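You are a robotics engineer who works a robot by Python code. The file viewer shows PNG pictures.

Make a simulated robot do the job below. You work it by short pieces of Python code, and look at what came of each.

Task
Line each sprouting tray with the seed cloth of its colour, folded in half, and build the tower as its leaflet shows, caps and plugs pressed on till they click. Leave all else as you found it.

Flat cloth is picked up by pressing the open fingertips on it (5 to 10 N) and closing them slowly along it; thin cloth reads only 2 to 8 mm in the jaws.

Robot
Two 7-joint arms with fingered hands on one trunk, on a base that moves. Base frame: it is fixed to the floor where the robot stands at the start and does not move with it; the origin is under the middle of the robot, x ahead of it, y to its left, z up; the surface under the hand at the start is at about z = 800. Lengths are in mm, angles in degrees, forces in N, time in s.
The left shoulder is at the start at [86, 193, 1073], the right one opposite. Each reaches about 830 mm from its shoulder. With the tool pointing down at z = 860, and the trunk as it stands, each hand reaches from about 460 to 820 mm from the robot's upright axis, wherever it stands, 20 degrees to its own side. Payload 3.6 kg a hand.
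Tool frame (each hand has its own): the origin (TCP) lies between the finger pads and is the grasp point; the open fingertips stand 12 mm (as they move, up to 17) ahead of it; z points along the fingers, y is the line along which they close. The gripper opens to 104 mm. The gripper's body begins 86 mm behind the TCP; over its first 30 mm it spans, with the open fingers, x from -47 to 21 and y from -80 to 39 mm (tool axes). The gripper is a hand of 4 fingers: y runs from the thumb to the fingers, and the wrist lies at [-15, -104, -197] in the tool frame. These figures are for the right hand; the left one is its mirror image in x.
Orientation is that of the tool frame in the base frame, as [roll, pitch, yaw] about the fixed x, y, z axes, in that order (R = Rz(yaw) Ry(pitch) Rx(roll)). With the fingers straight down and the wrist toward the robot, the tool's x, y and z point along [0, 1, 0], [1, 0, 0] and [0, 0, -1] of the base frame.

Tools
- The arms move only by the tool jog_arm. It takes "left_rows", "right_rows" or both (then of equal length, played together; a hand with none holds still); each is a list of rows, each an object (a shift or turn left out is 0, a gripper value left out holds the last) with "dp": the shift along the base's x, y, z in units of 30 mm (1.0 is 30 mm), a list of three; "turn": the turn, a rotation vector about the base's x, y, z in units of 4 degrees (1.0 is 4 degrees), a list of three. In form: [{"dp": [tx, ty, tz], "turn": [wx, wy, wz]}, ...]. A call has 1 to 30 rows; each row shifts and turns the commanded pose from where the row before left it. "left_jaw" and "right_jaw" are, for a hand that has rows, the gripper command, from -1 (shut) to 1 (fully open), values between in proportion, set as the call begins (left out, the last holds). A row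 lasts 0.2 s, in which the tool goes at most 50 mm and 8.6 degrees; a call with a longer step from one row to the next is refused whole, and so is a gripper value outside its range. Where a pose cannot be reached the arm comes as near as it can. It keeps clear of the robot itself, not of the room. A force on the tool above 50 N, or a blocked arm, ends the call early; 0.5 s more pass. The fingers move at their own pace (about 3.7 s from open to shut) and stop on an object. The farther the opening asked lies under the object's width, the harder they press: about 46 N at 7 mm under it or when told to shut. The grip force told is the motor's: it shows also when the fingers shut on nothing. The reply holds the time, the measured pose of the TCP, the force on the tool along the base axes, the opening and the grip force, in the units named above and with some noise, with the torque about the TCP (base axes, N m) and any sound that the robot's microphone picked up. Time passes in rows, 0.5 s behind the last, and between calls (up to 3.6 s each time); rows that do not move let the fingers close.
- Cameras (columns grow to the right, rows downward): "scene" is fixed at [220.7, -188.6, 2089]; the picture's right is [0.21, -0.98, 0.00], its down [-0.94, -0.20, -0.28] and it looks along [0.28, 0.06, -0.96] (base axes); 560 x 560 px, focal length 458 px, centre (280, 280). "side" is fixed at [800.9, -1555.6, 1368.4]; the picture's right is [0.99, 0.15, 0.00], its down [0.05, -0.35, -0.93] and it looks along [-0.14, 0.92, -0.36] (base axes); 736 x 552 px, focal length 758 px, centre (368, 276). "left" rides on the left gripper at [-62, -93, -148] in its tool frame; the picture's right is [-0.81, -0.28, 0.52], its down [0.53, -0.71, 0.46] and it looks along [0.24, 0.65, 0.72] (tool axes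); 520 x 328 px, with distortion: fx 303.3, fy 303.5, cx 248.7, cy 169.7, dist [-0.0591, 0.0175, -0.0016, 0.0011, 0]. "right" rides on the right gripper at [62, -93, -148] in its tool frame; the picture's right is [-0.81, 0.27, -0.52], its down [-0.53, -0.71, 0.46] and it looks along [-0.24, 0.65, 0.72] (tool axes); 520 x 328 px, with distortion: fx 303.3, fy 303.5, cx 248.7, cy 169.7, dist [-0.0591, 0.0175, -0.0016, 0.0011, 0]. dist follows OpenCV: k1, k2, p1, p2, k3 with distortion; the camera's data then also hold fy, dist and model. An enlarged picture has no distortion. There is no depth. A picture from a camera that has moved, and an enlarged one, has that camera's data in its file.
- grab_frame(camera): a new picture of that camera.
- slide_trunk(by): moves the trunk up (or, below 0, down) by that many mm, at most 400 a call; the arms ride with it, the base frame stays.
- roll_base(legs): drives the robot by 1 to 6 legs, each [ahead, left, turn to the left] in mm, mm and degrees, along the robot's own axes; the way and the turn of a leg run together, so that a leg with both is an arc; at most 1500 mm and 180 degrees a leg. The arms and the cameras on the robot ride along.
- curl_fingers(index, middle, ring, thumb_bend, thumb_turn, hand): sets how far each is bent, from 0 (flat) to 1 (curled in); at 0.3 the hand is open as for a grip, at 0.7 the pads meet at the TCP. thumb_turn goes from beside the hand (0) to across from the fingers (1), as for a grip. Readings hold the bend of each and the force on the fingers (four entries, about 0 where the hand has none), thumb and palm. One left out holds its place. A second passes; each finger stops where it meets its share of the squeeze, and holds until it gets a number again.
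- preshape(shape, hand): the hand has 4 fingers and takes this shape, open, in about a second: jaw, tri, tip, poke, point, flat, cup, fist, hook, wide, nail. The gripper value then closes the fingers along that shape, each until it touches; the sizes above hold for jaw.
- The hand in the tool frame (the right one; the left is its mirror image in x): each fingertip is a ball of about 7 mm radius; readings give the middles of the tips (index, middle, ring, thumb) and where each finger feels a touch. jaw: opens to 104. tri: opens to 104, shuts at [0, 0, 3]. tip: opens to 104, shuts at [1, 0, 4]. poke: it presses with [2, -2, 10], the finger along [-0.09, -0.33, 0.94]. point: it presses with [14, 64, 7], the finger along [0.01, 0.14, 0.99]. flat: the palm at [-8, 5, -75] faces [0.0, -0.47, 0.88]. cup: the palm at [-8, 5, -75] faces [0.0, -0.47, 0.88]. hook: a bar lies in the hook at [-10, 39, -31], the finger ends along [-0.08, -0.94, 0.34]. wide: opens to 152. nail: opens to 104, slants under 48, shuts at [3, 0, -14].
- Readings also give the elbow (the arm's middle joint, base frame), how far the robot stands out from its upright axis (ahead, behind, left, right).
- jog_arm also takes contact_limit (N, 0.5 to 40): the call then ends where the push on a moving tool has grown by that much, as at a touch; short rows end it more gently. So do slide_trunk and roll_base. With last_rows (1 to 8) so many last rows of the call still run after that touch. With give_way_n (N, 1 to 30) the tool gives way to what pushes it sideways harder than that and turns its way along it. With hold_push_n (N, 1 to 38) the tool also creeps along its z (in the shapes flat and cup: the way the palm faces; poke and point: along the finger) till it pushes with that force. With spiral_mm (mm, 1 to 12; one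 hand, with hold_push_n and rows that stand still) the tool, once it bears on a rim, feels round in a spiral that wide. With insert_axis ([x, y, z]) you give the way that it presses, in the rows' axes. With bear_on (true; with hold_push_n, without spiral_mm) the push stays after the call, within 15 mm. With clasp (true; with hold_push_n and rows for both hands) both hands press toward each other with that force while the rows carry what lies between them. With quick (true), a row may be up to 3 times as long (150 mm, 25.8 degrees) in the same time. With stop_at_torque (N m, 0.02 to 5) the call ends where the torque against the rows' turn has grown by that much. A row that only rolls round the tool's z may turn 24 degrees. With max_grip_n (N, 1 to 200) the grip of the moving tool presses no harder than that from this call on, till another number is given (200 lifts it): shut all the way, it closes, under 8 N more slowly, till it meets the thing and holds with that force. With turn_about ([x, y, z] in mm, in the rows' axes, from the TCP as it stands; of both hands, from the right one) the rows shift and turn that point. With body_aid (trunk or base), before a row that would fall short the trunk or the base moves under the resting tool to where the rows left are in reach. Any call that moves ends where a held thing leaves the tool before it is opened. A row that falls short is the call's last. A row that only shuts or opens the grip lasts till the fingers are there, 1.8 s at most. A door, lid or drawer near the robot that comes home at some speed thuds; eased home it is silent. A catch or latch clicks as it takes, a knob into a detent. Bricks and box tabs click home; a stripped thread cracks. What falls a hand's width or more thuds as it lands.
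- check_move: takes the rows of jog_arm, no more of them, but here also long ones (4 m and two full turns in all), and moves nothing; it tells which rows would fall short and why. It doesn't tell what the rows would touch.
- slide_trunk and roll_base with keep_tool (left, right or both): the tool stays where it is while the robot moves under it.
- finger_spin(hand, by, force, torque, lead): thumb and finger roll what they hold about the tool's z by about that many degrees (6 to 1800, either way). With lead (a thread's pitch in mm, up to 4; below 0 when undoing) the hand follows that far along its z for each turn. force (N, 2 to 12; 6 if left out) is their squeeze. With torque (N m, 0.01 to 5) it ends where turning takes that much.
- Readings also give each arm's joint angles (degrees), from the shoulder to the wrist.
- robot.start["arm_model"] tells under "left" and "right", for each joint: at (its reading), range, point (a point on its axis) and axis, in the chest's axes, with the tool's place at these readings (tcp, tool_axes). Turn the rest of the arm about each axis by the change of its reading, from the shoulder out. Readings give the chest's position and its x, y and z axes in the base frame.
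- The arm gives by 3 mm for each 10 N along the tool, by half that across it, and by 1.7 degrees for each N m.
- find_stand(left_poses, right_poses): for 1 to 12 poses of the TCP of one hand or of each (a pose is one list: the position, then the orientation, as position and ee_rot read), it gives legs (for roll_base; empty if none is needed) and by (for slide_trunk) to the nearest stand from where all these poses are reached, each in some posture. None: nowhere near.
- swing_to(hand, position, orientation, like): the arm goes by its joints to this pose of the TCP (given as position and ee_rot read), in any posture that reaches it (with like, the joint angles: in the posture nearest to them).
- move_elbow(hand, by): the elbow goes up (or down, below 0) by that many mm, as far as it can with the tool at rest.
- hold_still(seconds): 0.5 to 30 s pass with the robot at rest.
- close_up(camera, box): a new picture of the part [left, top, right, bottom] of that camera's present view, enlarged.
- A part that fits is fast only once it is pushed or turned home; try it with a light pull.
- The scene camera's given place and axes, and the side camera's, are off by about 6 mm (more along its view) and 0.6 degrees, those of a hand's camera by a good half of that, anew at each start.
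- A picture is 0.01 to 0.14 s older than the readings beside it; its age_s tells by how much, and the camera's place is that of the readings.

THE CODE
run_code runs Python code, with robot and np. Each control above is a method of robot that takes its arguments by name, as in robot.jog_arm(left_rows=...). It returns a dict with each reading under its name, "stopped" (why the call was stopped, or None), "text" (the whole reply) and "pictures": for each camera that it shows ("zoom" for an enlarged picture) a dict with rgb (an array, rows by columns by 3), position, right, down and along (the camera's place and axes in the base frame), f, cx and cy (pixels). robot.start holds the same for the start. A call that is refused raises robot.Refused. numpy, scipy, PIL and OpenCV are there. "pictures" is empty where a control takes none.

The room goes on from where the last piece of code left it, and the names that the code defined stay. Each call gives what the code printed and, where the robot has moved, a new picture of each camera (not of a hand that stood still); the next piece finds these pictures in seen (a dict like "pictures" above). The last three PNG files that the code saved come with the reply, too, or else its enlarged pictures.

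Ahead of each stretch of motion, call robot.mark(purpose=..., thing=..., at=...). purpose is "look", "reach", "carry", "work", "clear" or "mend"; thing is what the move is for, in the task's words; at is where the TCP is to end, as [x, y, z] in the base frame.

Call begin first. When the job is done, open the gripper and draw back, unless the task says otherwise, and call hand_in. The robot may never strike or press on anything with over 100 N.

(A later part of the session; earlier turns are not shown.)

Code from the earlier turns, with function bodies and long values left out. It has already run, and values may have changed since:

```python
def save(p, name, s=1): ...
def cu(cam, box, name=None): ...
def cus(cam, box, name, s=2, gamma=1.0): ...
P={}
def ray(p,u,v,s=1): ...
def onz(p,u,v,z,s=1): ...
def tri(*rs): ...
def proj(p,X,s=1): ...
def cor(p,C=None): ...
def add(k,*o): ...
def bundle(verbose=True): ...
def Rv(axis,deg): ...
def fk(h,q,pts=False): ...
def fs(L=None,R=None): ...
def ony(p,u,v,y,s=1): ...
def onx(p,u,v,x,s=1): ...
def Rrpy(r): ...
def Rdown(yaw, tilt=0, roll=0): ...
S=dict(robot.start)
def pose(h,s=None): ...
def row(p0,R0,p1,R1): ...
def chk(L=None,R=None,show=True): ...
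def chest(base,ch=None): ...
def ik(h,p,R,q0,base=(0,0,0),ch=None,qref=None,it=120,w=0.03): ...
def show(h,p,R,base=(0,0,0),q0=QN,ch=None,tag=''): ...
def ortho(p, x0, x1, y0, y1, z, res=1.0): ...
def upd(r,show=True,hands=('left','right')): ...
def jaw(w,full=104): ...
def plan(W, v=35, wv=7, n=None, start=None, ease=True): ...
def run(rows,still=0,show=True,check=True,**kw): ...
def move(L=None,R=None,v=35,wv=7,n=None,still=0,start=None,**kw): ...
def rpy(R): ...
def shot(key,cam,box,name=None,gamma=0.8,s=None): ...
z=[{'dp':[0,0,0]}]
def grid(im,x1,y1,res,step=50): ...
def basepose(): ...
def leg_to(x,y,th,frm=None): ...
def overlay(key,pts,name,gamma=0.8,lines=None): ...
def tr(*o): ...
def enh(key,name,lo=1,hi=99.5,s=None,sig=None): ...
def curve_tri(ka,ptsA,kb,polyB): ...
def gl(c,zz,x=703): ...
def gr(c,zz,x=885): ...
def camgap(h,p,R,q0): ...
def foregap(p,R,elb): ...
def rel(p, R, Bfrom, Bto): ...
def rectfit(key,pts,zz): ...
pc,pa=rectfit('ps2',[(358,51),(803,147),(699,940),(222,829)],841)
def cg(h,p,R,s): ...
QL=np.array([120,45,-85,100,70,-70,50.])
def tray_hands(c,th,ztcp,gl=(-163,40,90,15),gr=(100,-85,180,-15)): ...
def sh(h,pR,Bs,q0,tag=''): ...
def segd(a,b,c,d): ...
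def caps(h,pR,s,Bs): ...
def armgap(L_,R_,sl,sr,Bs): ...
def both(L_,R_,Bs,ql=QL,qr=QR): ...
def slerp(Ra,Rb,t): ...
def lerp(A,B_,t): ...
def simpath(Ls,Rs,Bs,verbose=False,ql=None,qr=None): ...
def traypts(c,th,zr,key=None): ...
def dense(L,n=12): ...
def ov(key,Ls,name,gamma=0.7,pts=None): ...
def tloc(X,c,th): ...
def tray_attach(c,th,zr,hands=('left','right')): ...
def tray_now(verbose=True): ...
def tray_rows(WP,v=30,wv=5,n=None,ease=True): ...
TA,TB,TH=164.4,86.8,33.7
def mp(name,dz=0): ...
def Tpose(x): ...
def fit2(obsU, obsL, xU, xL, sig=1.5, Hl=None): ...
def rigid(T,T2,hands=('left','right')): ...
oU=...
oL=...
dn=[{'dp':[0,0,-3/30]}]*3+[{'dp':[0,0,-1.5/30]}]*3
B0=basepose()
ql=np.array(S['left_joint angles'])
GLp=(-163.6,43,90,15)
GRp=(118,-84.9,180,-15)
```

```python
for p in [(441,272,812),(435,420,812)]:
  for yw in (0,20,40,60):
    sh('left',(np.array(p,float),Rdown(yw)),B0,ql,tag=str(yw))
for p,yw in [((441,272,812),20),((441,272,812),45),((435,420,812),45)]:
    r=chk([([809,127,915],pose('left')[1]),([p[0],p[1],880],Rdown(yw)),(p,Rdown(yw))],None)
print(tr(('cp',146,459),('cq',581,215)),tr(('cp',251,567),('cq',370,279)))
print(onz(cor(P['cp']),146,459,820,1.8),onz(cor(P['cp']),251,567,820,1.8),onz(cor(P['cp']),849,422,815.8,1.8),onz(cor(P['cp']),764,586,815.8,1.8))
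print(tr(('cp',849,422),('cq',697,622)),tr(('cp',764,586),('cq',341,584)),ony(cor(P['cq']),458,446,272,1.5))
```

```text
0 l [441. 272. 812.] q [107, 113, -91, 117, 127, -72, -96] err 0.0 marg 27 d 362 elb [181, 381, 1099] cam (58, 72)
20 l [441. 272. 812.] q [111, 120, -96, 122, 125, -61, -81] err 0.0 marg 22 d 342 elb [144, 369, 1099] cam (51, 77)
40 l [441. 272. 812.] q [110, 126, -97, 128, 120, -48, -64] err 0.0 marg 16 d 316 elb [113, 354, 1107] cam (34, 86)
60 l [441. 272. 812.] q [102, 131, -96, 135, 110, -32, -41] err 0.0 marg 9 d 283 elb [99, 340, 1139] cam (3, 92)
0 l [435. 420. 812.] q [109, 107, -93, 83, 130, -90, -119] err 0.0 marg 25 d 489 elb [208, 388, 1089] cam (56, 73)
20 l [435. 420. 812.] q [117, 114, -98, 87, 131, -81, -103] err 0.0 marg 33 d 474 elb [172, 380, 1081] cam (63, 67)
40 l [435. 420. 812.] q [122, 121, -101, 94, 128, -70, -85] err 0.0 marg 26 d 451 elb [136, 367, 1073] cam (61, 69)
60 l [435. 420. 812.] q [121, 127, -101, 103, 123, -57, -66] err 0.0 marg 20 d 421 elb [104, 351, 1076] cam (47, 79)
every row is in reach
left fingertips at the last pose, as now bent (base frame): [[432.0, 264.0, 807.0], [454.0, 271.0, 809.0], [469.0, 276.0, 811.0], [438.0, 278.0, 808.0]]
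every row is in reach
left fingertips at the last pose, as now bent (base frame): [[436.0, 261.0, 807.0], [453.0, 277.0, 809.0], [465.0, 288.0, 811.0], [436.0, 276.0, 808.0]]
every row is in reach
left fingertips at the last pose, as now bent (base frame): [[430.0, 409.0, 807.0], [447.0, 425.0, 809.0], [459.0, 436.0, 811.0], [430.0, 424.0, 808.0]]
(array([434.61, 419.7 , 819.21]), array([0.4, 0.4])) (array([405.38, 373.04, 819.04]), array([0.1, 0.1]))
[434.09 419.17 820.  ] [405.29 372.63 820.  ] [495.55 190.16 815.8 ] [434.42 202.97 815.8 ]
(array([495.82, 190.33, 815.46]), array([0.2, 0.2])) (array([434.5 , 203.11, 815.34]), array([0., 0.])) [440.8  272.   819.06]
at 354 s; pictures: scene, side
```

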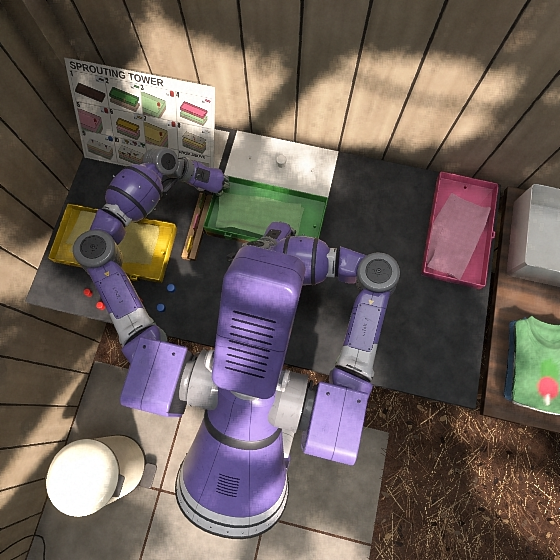

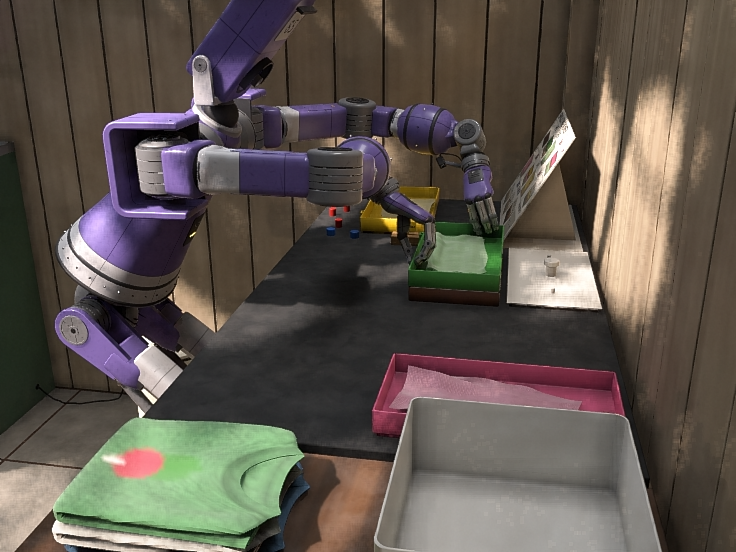

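```python
Bk=(90,-470,0); pc2=(pc[0]-170,pc[1]+60); pa2=pa-10
Rpark=rel(*tray_hands(pc2,pa2,935,GLp,GRp)[1],B0,Bk); print(Rpark[0])
l0,r0=pose('left'),pose('right')
robot.mark(purpose='clear',thing='green sprouting tray',at=[809,127,905])
up=z*3+[{'dp':[0,0,10/30]},{'dp':[0,0,20/30]},{'dp':[0,0,22/30]}]
r=upd(robot.jog_arm(left_rows=up,right_rows=up,left_jaw=jaw(16),right_jaw=jaw(18)),False)
print(S['left_wrist_force'],S['right_wrist_force'],r['stopped'])
l0,r0=pose('left'),pose('right')
capA=np.array([440.8,271.5]); Rc=Rdown(20)
Lg=(np.array([*capA,868.]),Rc)
Ls=[(np.array([700,170,915.]),slerp(l0[1],Rc,0.35)),(np.array([520,245,895.]),slerp(l0[1],Rc,0.85)),Lg]
Rs=[(lerp(r0,Rpark,0.3)[0]+[0,0,12],slerp(r0[1],Rpark[1],0.3)),lerp(r0,Rpark,0.8),Rpark]
robot.mark(purpose='reach',thing='red cap',at=[*capA,815])
r=move(L=Ls,R=Rs,v=40,wv=8,left_jaw=jaw(40))
r=upd(robot.preshape(shape='tip',hand='left'))
print(S['left_fingertips'],S['left_width'])
shot('l1','left',[150,80,420,328],name='b.png')
shot('cq','side',[300,150,400,245],name='a.png')
shot('r1','right',[0,0,370,328],name='c.png')
```

```text
[ 835.49 -314.46  935.  ]
[0.5, -0.5, 0.0] [-0.7, 0.6, 0.7] None
left [440.1 271.3 867.5] [179.8   0.   19.9] F [ 0.5 -0.1  0.3] T [0.05, 0.07, -0.04] w 40.3 g 0.0 ff [0.0, 0.0, 0.0, 0.1, 0.0, 0.1] q [134, 123, -98, 124, 120, -79, -69] elb [129.0, 364.0, 1048.0]
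right [ 835.9 -314.1  934.8] [179.8  15.1 165.3] F [-0.1 -0.1  0.2] T [0.0, 0.01, 0.01] w 17.0 g 0.1 ff [0.0, 0.1, 0.1, 0.1, 0.0, 0.0] q [125, 40, -82, 64, 110, -66, -61] elb [500.0, -489.0, 1087.0]
t 359.8 base [166.2, -110.1, -2.1] chest [238.1, -110.0, 1088.1] stopped None
  >> left joints allow a turn about the tool's z of [100.0, -50.0]
  >> right joints allow a turn about the tool's z of [200.0, -30.0]
  >> stops so far 2
left [440.3 271.3 867.6] [179.8   0.   20. ] F [ 0.5 -0.2  0.1] T [0.04, 0.07, -0.04] w 93.4 g 0.1 ff [0.1, 0.0, 0.0, 0.0, 0.0, 0.0] q [134, 123, -98, 124, 120, -79, -69] elb [130.0, 364.0, 1048.0]
right [ 836.  -314.2  934.7] [179.8  15.  165.3] F [-0.3 -0.2  0.2] T [0.01, -0.01, -0.01] w 17.0 g 0.0 ff [0.0, 0.0, 0.0, 0.0, 0.0, 0.1] q [125, 40, -82, 64, 110, -66, -61] elb [500.0, -489.0, 1087.0]
t 360.7 base [166.2, -110.1, -2.1] chest [238.1, -110.0, 1088.1] stopped None
  >> stops so far 2
[[0.5, 58.2, 2.0], [9.5, -3.6, -43.7], [24.7, -8.0, -50.6], [-0.1, -59.6, 1.6]] 93.4
at 362 s; pictures: scene, right, left, side, b.png, a.png, c.png
```

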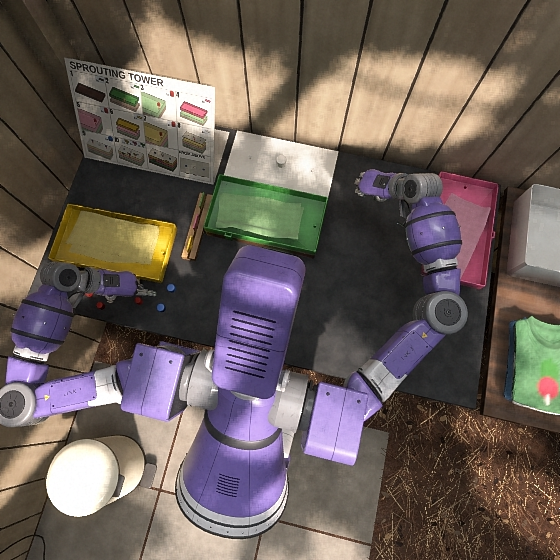

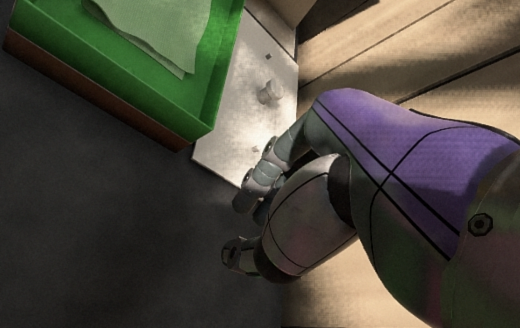

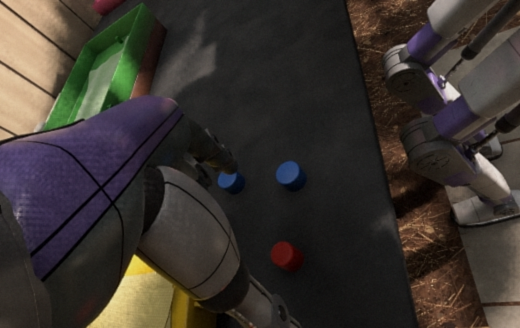

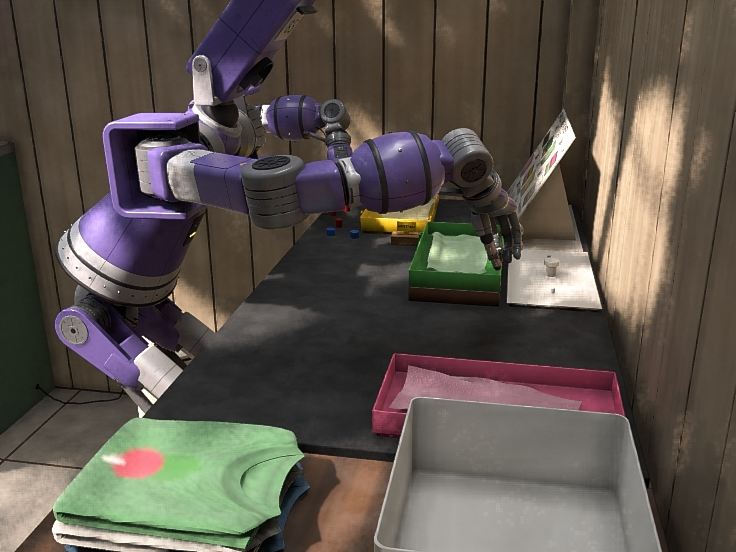

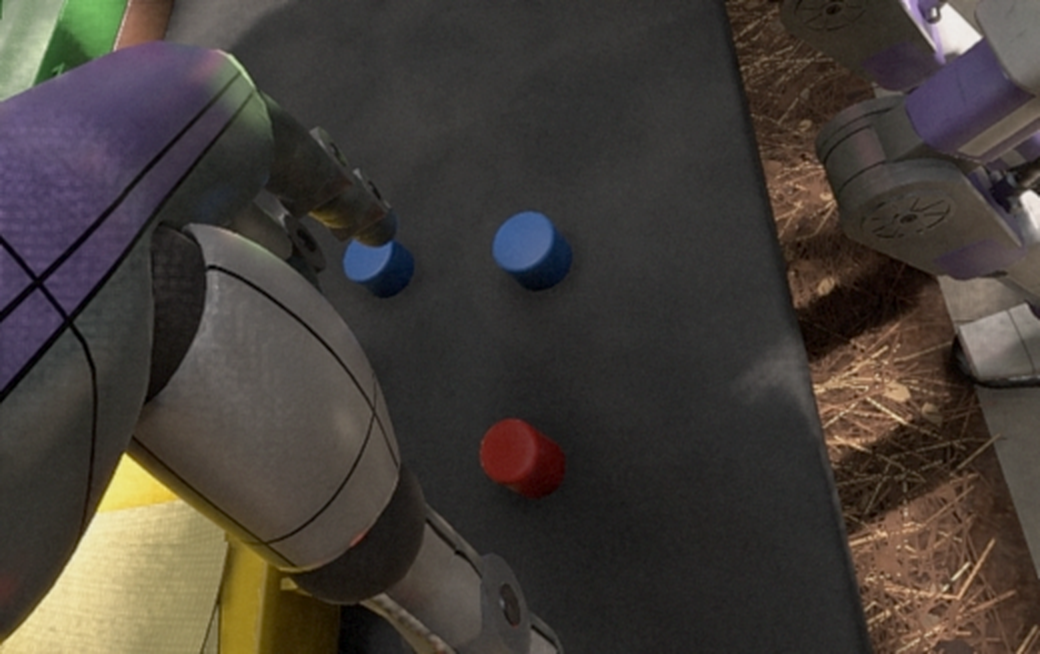

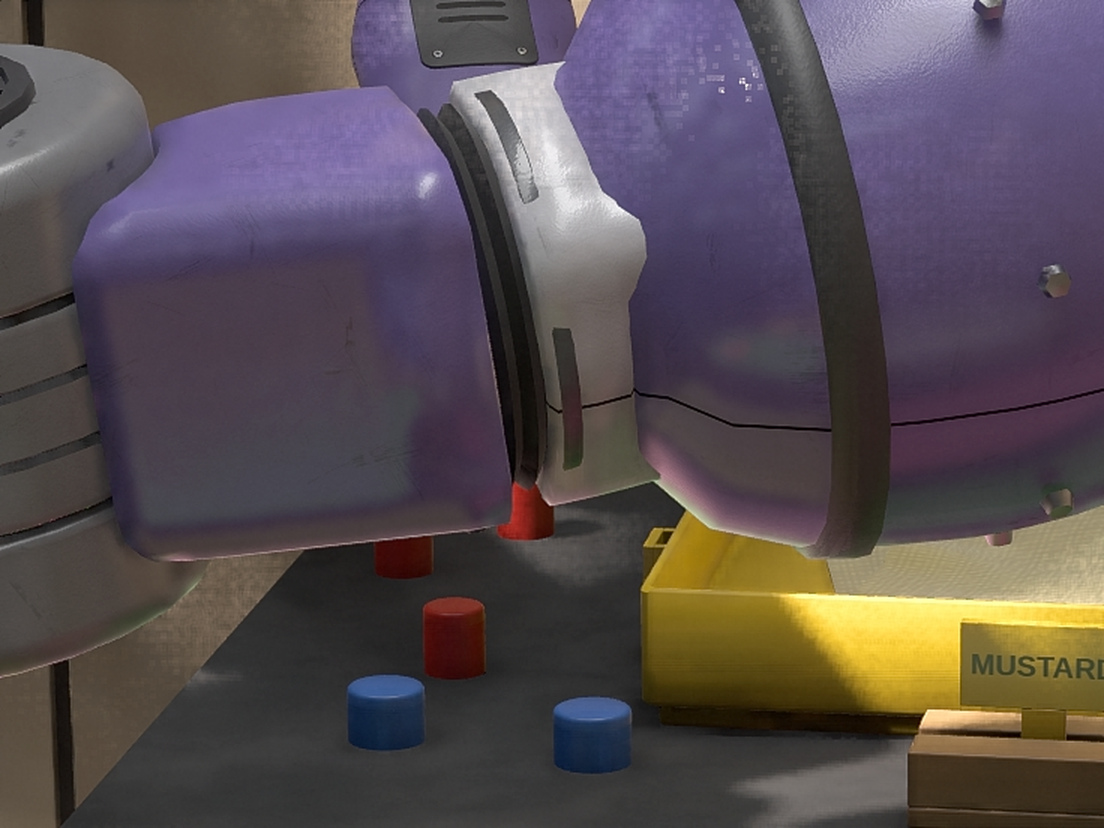

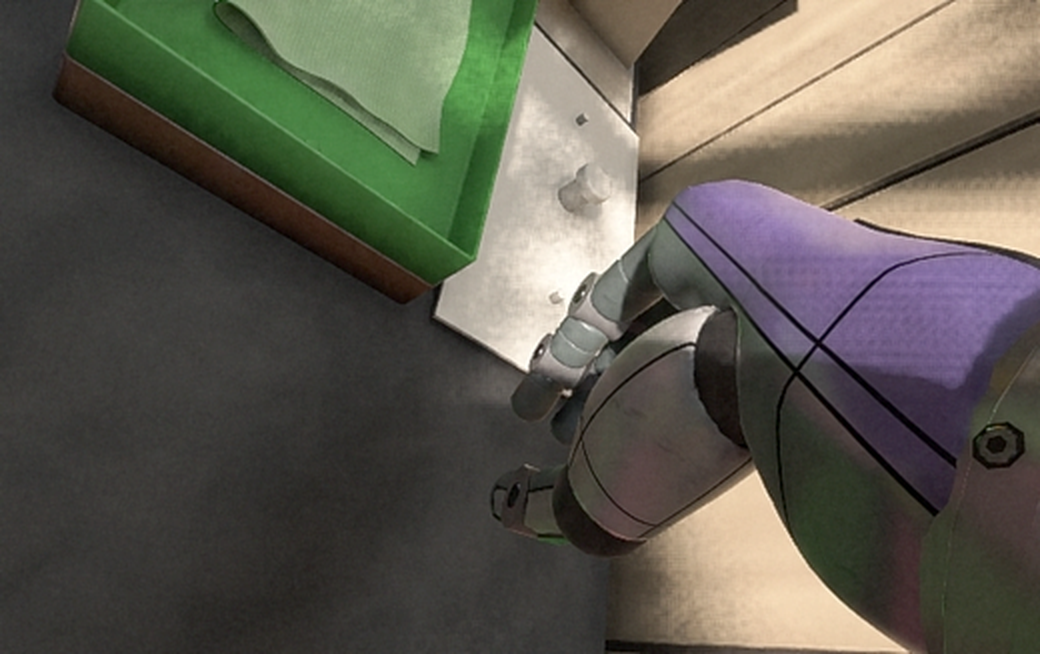

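```python
Xc=onz(cor(P['l1']),510,452,819.1,2); print(Xc, onz(cor(P['l1']),524,247,815.4,2), onz(cor(P['l1']),371,260,815.4,2))
shot('s1','scene',[195,160,340,275],name='a.png')
shot('cp','scene',[110,270,190,325],name='b.png')
```

```text
[443.6  274.68 819.1 ] [437.13 207.91 815.4 ] [498.16 195.43 815.4 ]
at 364 s; pictures: a.png, b.png
```

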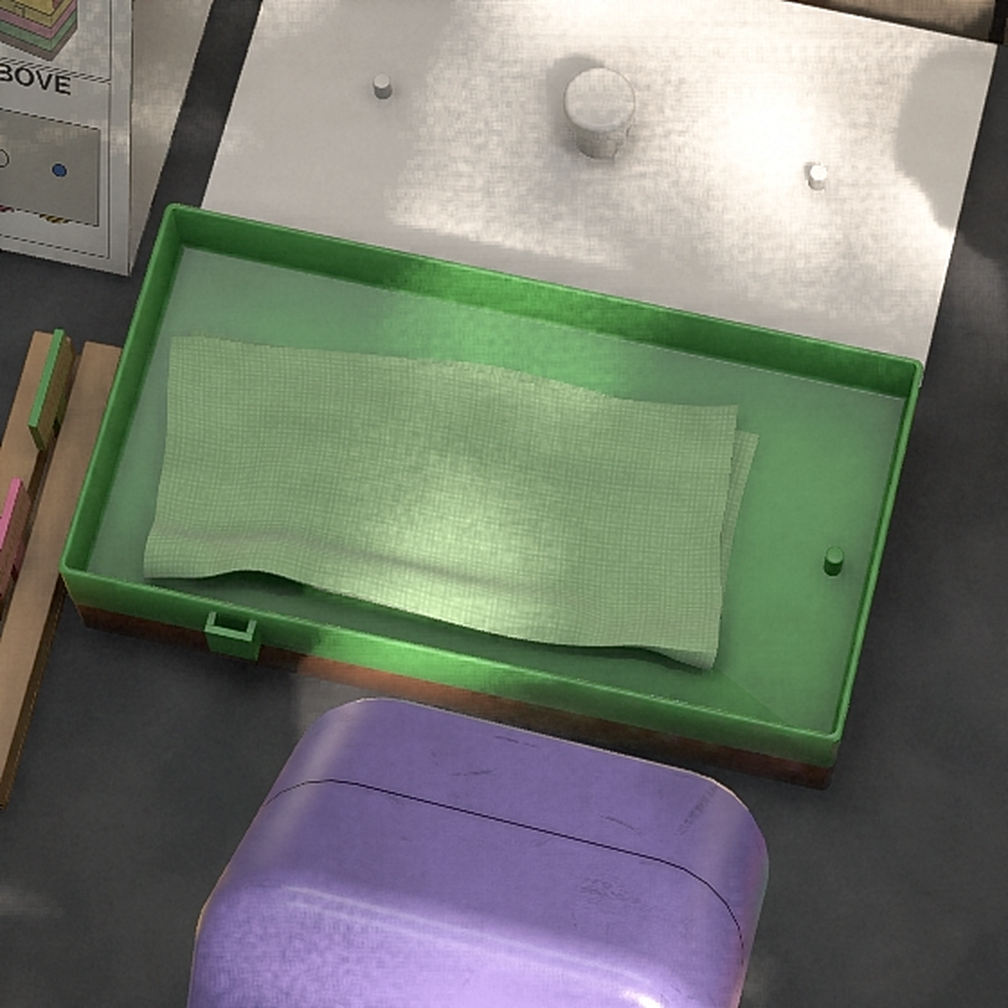

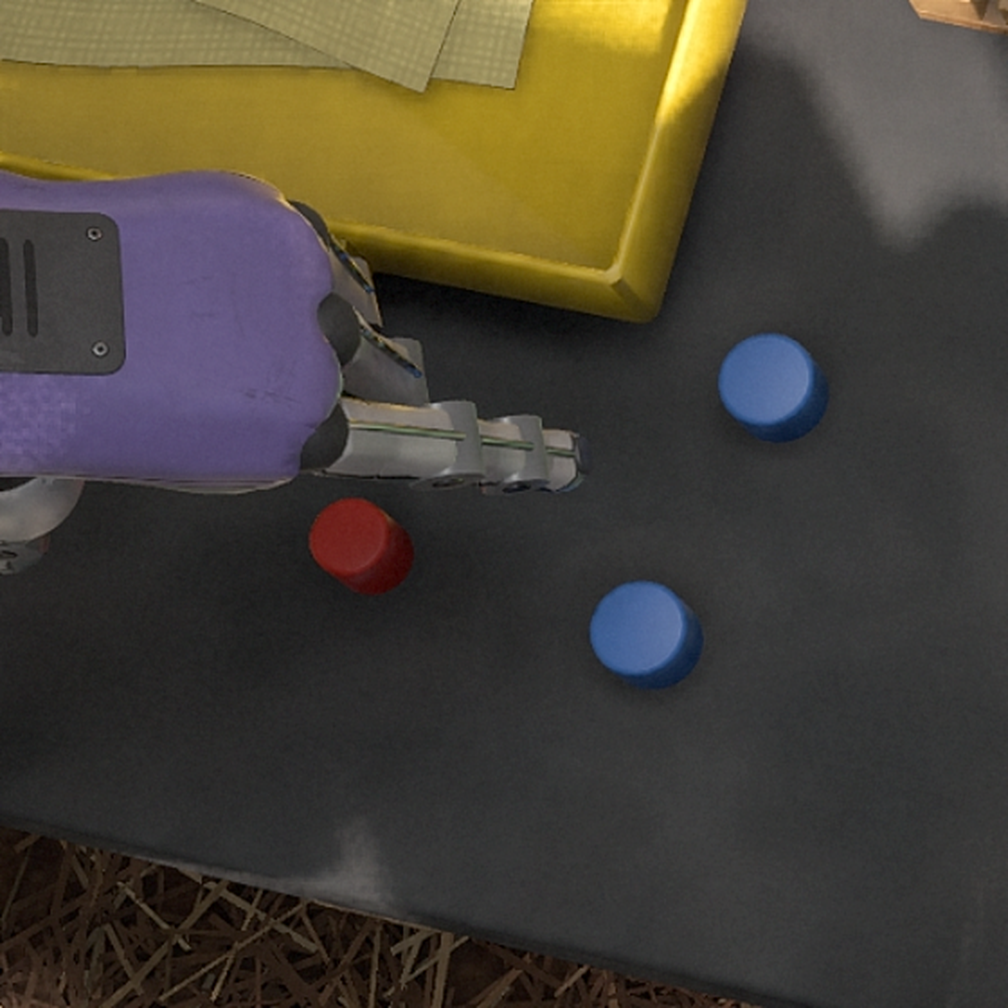

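```python
def tips(h):
    p,R=pose(h); return [p+R@np.array(t) for t in S[h+'_fingertips']]
def ball(key,X,r=7):
    q=cor(P[key]); d=np.array(X)-q['position']; d/=np.linalg.norm(d); a=np.cross(d,[0.1,0.2,1]); a/=np.linalg.norm(a); b=np.cross(d,a)
    t=np.linspace(0,2*np.pi,24); return np.array(X)+r*(np.cos(t)[:,None]*a+np.sin(t)[:,None]*b)
def circ(c,r,zz): t=np.linspace(0,2*np.pi,24); return np.stack([c[0]+r*np.cos(t),c[1]+r*np.sin(t),zz+0*t],1)
tl=tips('left'); print(tl[0],tl[3])
shot('cp','scene',[125,280,165,315]); overlay('cp',{},'a.png',0.7,[ball('cp',tl[0]),circ(capA,9,819.1)])
shot('l2','left',[200,140,320,290]); overlay('l2',{},'b.png',0.5,[ball('l2',tl[0]),circ(capA,9,819.1),circ((434.5,203.1),11,815.4)])
```

```text
[460.68 216.77 865.8 ] [419.82 327.27 865.79]
at 367 s; pictures: a.png, b.png
```

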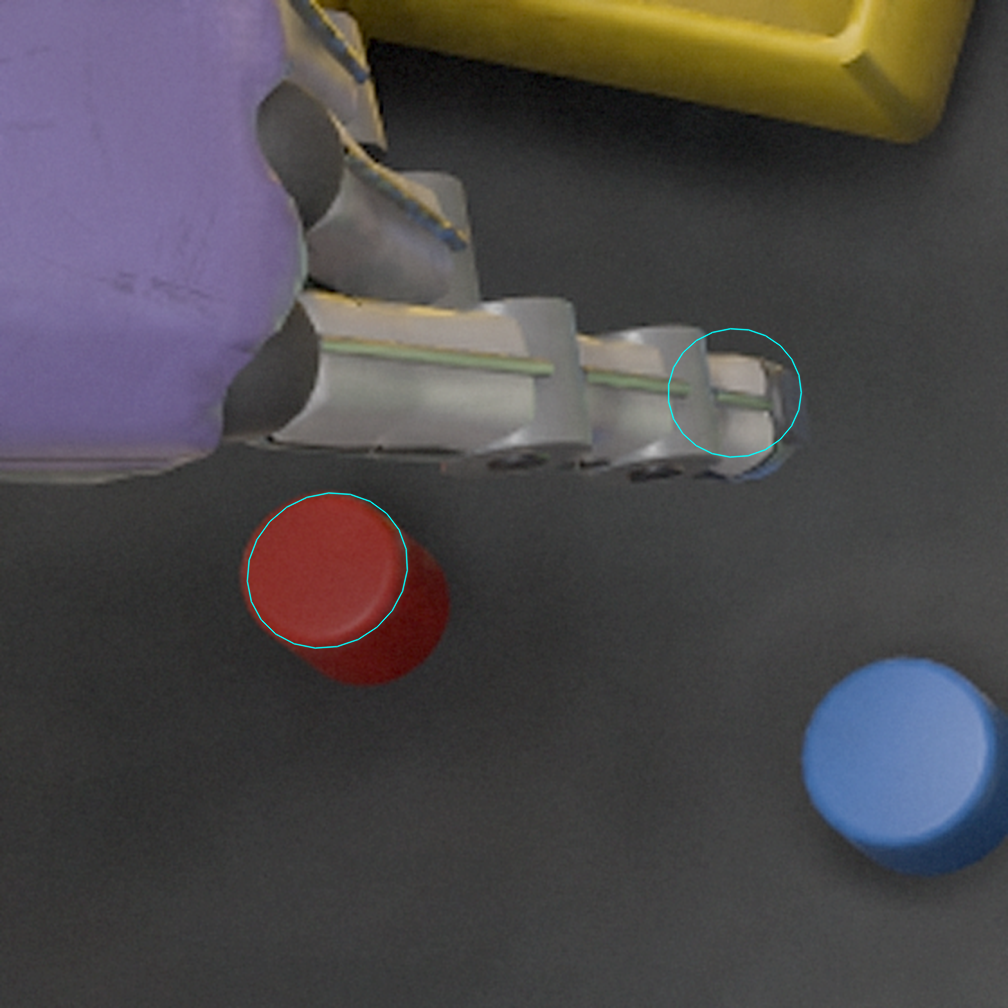

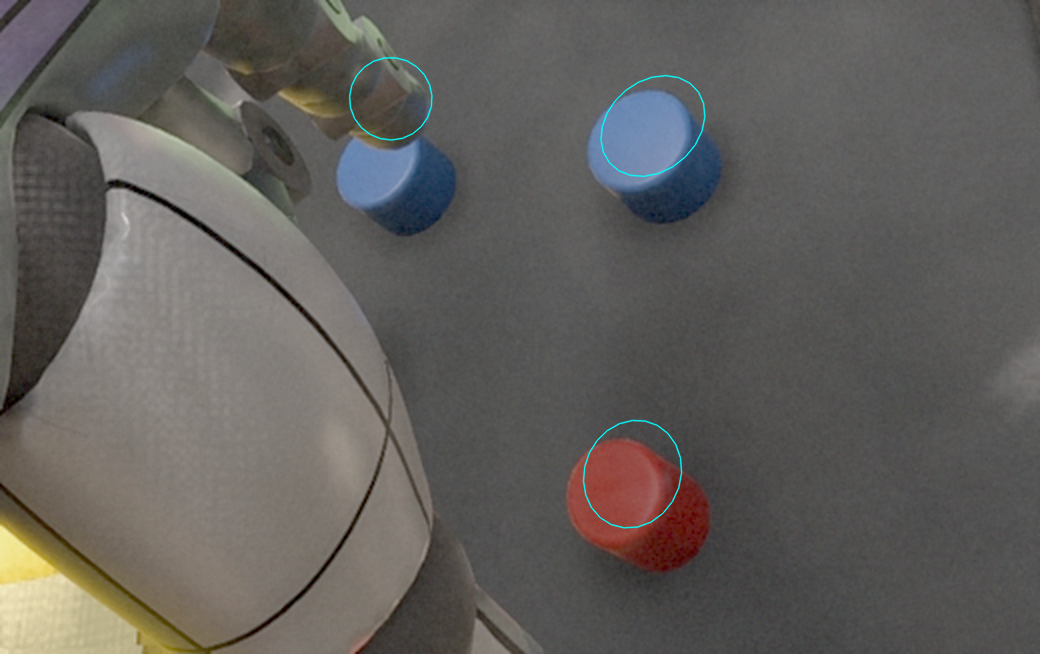

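```python
pg=np.array([443.3,273.0,816.5])
r=move(L=[([pg[0],pg[1],845],Rc),(pg,Rc)],n=10,left_jaw=jaw(30))
print(S['left_fingertips'])
shot('l2','left',[200,160,320,290],name='a.png',gamma=0.5)
r=upd(robot.jog_arm(left_rows=z*5,left_jaw=-1,max_grip_n=30))
print(S['left_fingertips'])
shot('l3','left',[200,160,320,290],name='b.png',gamma=0.5)
shot('cq','side',[315,190,375,245],name='c.png')
```

```text
left [444.1 272.8 816.2] [179.8   0.   20. ] F [ 0.4 -0.5  0.1] T [0.08, 0.05, -0.03] w 29.4 g 0.0 ff [0.0, 0.1, 0.0, 0.1, 0.0, 0.1] q [133, 122, -108, 122, 116, -72, -74] elb [135.0, 366.0, 1045.0]
t 371.4 base [166.2, -110.1, -2.1] chest [238.2, -110.0, 1088.3] stopped None
  >> left joints allow a turn about the tool's z of [150.0, -60.0]
  >> stops so far 2
[[-0.1, 22.0, 4.3], [8.4, -4.1, -47.5], [24.8, -6.0, -55.1], [0.5, -22.3, 3.3]]
left [443.9 272.9 816.3] [179.8   0.   20. ] F [ 0.2 -0.4  0.1] T [0.07, 0.04, -0.02] w 11.0 g 29.8 ff [29.1, 0.0, 0.0, 0.0, 29.0, 0.1] q [133, 122, -108, 122, 116, -72, -74] elb [135.0, 366.0, 1045.0]
right [ 835.9 -314.3  934.9] [179.8  15.  165.3] F [-0.2 -0.3  0.1] T [0.02, -0.01, 0.0] w 17.0 g 0.0 ff [0.0, 0.0, 0.1, 0.0, 0.1, 0.0] q [125, 40, -81, 64, 109, -66, -61] elb [500.0, -489.0, 1085.0]
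t 373.4 base [166.2, -110.1, -2.1] chest [238.1, -110.0, 1088.3] stopped None
  >> left_mean force [0.46, -0.44, 0.12]
  >> left_touch [[-1.1, 8.1, 2.4], None, None, [3.4, -8.6, 2.1]]
  >> right_mean force [-0.11, -0.23, 0.12]
  >> left joints allow a turn about the tool's z of [150.0, -60.0]
  >> stops so far 2
[[-0.9, 11.9, 3.4], [8.5, -2.9, -55.8], [24.6, -5.3, -64.0], [3.1, -12.1, 1.0]]
at 373 s; pictures: scene, left, side, a.png, b.png, c.png
```

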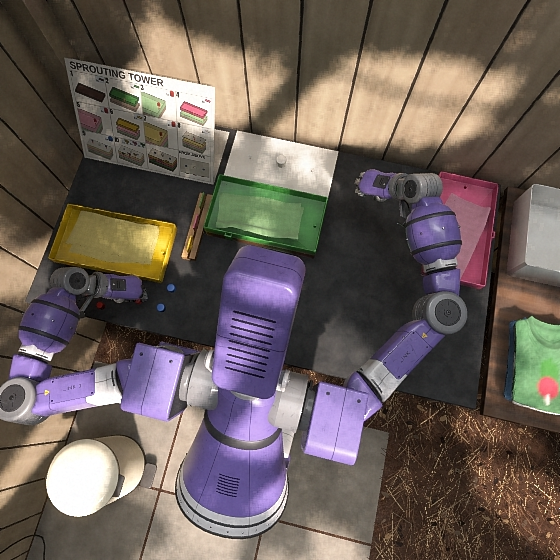

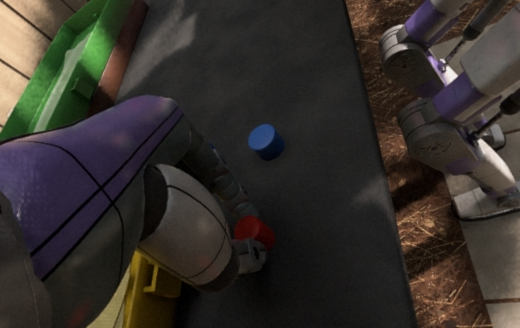

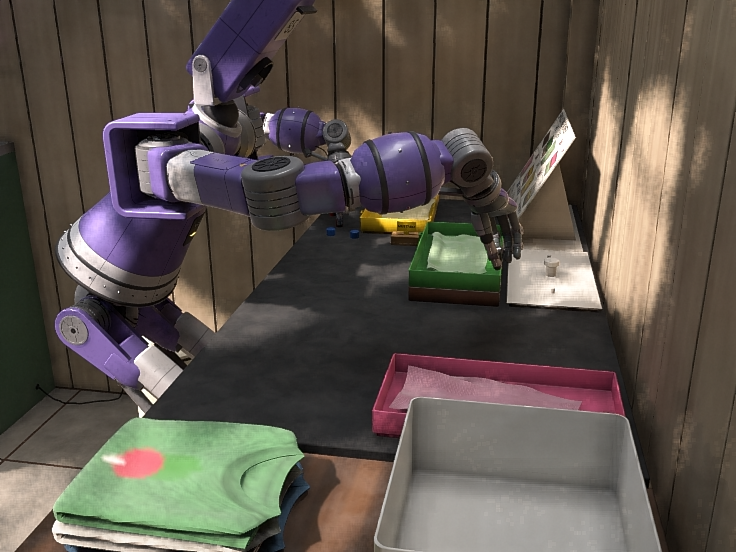

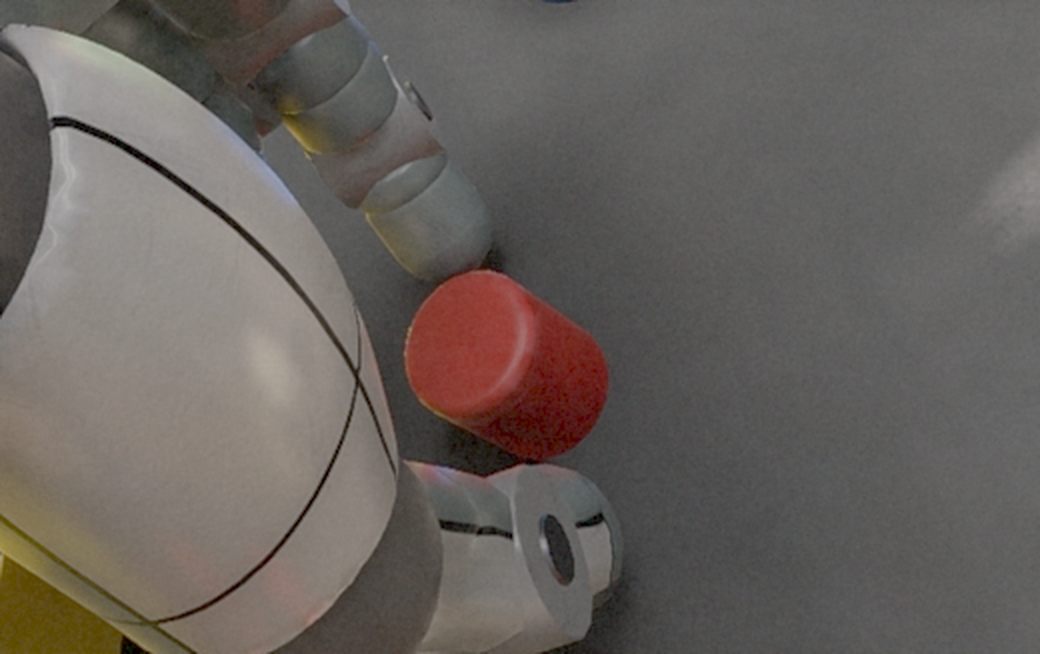

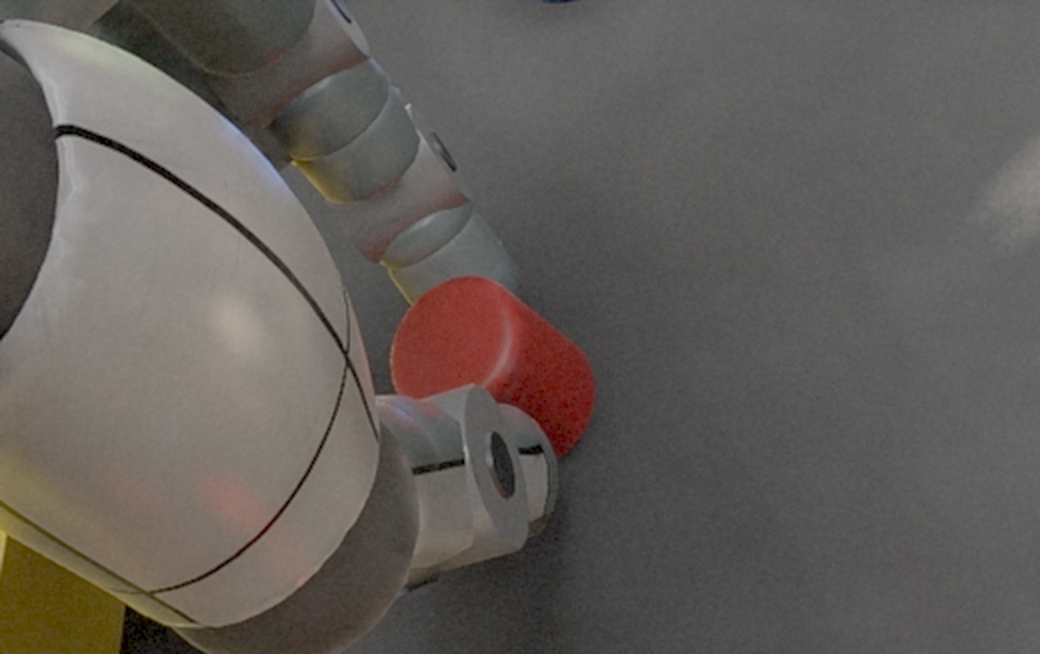

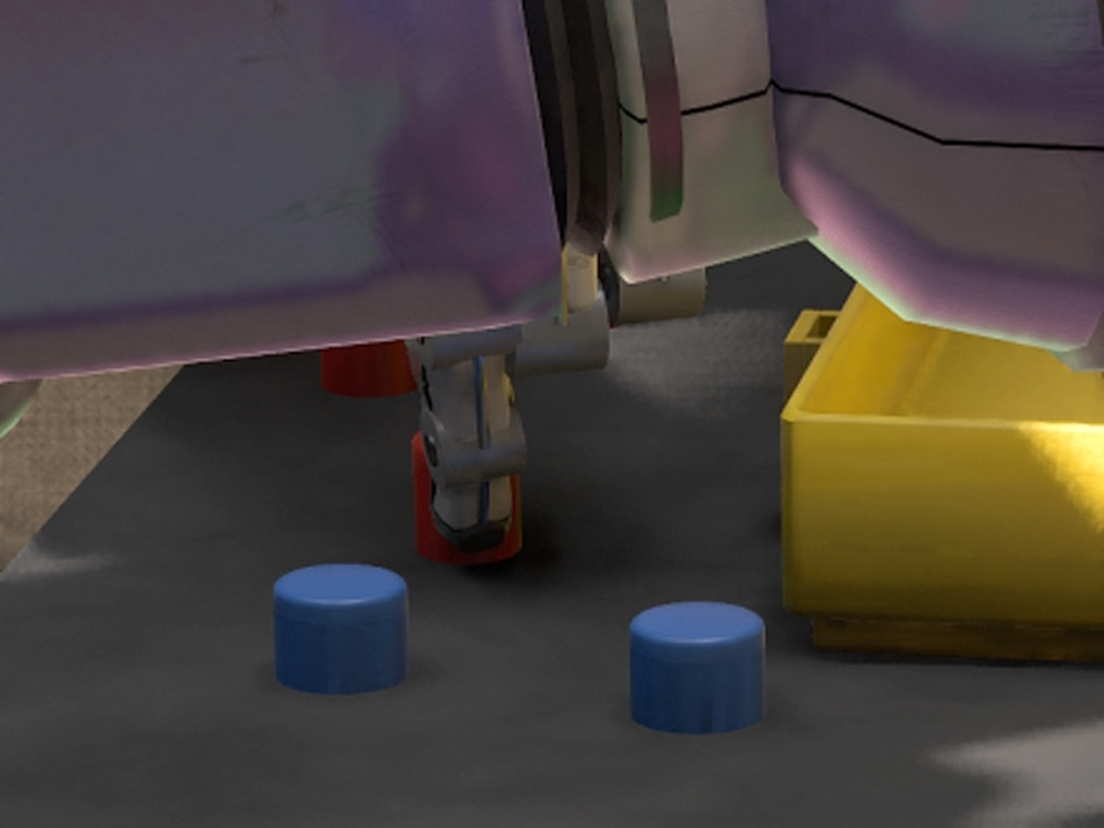

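```python
peg=onz(cor(P['s1']),835,554,846.3,1.8); print('peg',peg)
gcen,gang=rectfit('s1',[(167,203),(923,362),(842,741),(59,571)],863.2)
Rp=Rdown(88)
Ls=[([446,271,850],Rc),([500,200,905],slerp(Rc,Rp,0.25)),([690,-80,910],slerp(Rc,Rp,0.85)),([peg[0]+1,peg[1],886],Rp)]
robot.mark(purpose='carry',thing='red cap',at=[peg[0],peg[1],848])
r=move(L=Ls,v=38,wv=7)
print(S['left_fingertips'])
shot('l2','left',[200,160,320,300],name='a.png',gamma=0.5)
shot('cq','side',[425,225,485,285],name='b.png')
shot('r1','right',[40,0,240,120],name='c.png')
```

```text
peg [ 757.21 -179.26  846.3 ]
s1 c [760.7 -33.6] len [329.7 173.4 330.  173.8] ang [-1.52 -0.98 -1.44 -1.1 ] mean -1.39
[[851.9, 129.7], [843.1, -199.9], [669.8, -196.9], [678.1, 133.0]]
left [ 758.  -178.8  886.6] [-180.     0.    87.9] F [ 0.3 -0.1 -0.1] T [0.02, 0.03, -0.01] w 10.9 g 30.0 ff [28.6, 0.1, 0.0, 0.0, 28.7, 0.0] q [127, 14, -93, 91, 56, -81, 81] elb [573.0, 117.0, 1092.0]
t 378.0 base [166.2, -110.1, -2.1] chest [238.0, -109.9, 1088.7] stopped None
  >> left_touch [[-1.5, 8.9, 2.9], None, None, [-2.9, -7.8, 2.1]]
  >> left joints allow a turn about the tool's z of [120.0, -80.0]
  >> stops so far 2
[[-0.4, 12.1, 3.5], [9.0, -1.8, -58.9], [24.9, -4.4, -65.5], [-4.0, -12.1, 1.8]]
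at 378 s; pictures: scene, left, side, a.png, b.png, c.png
```

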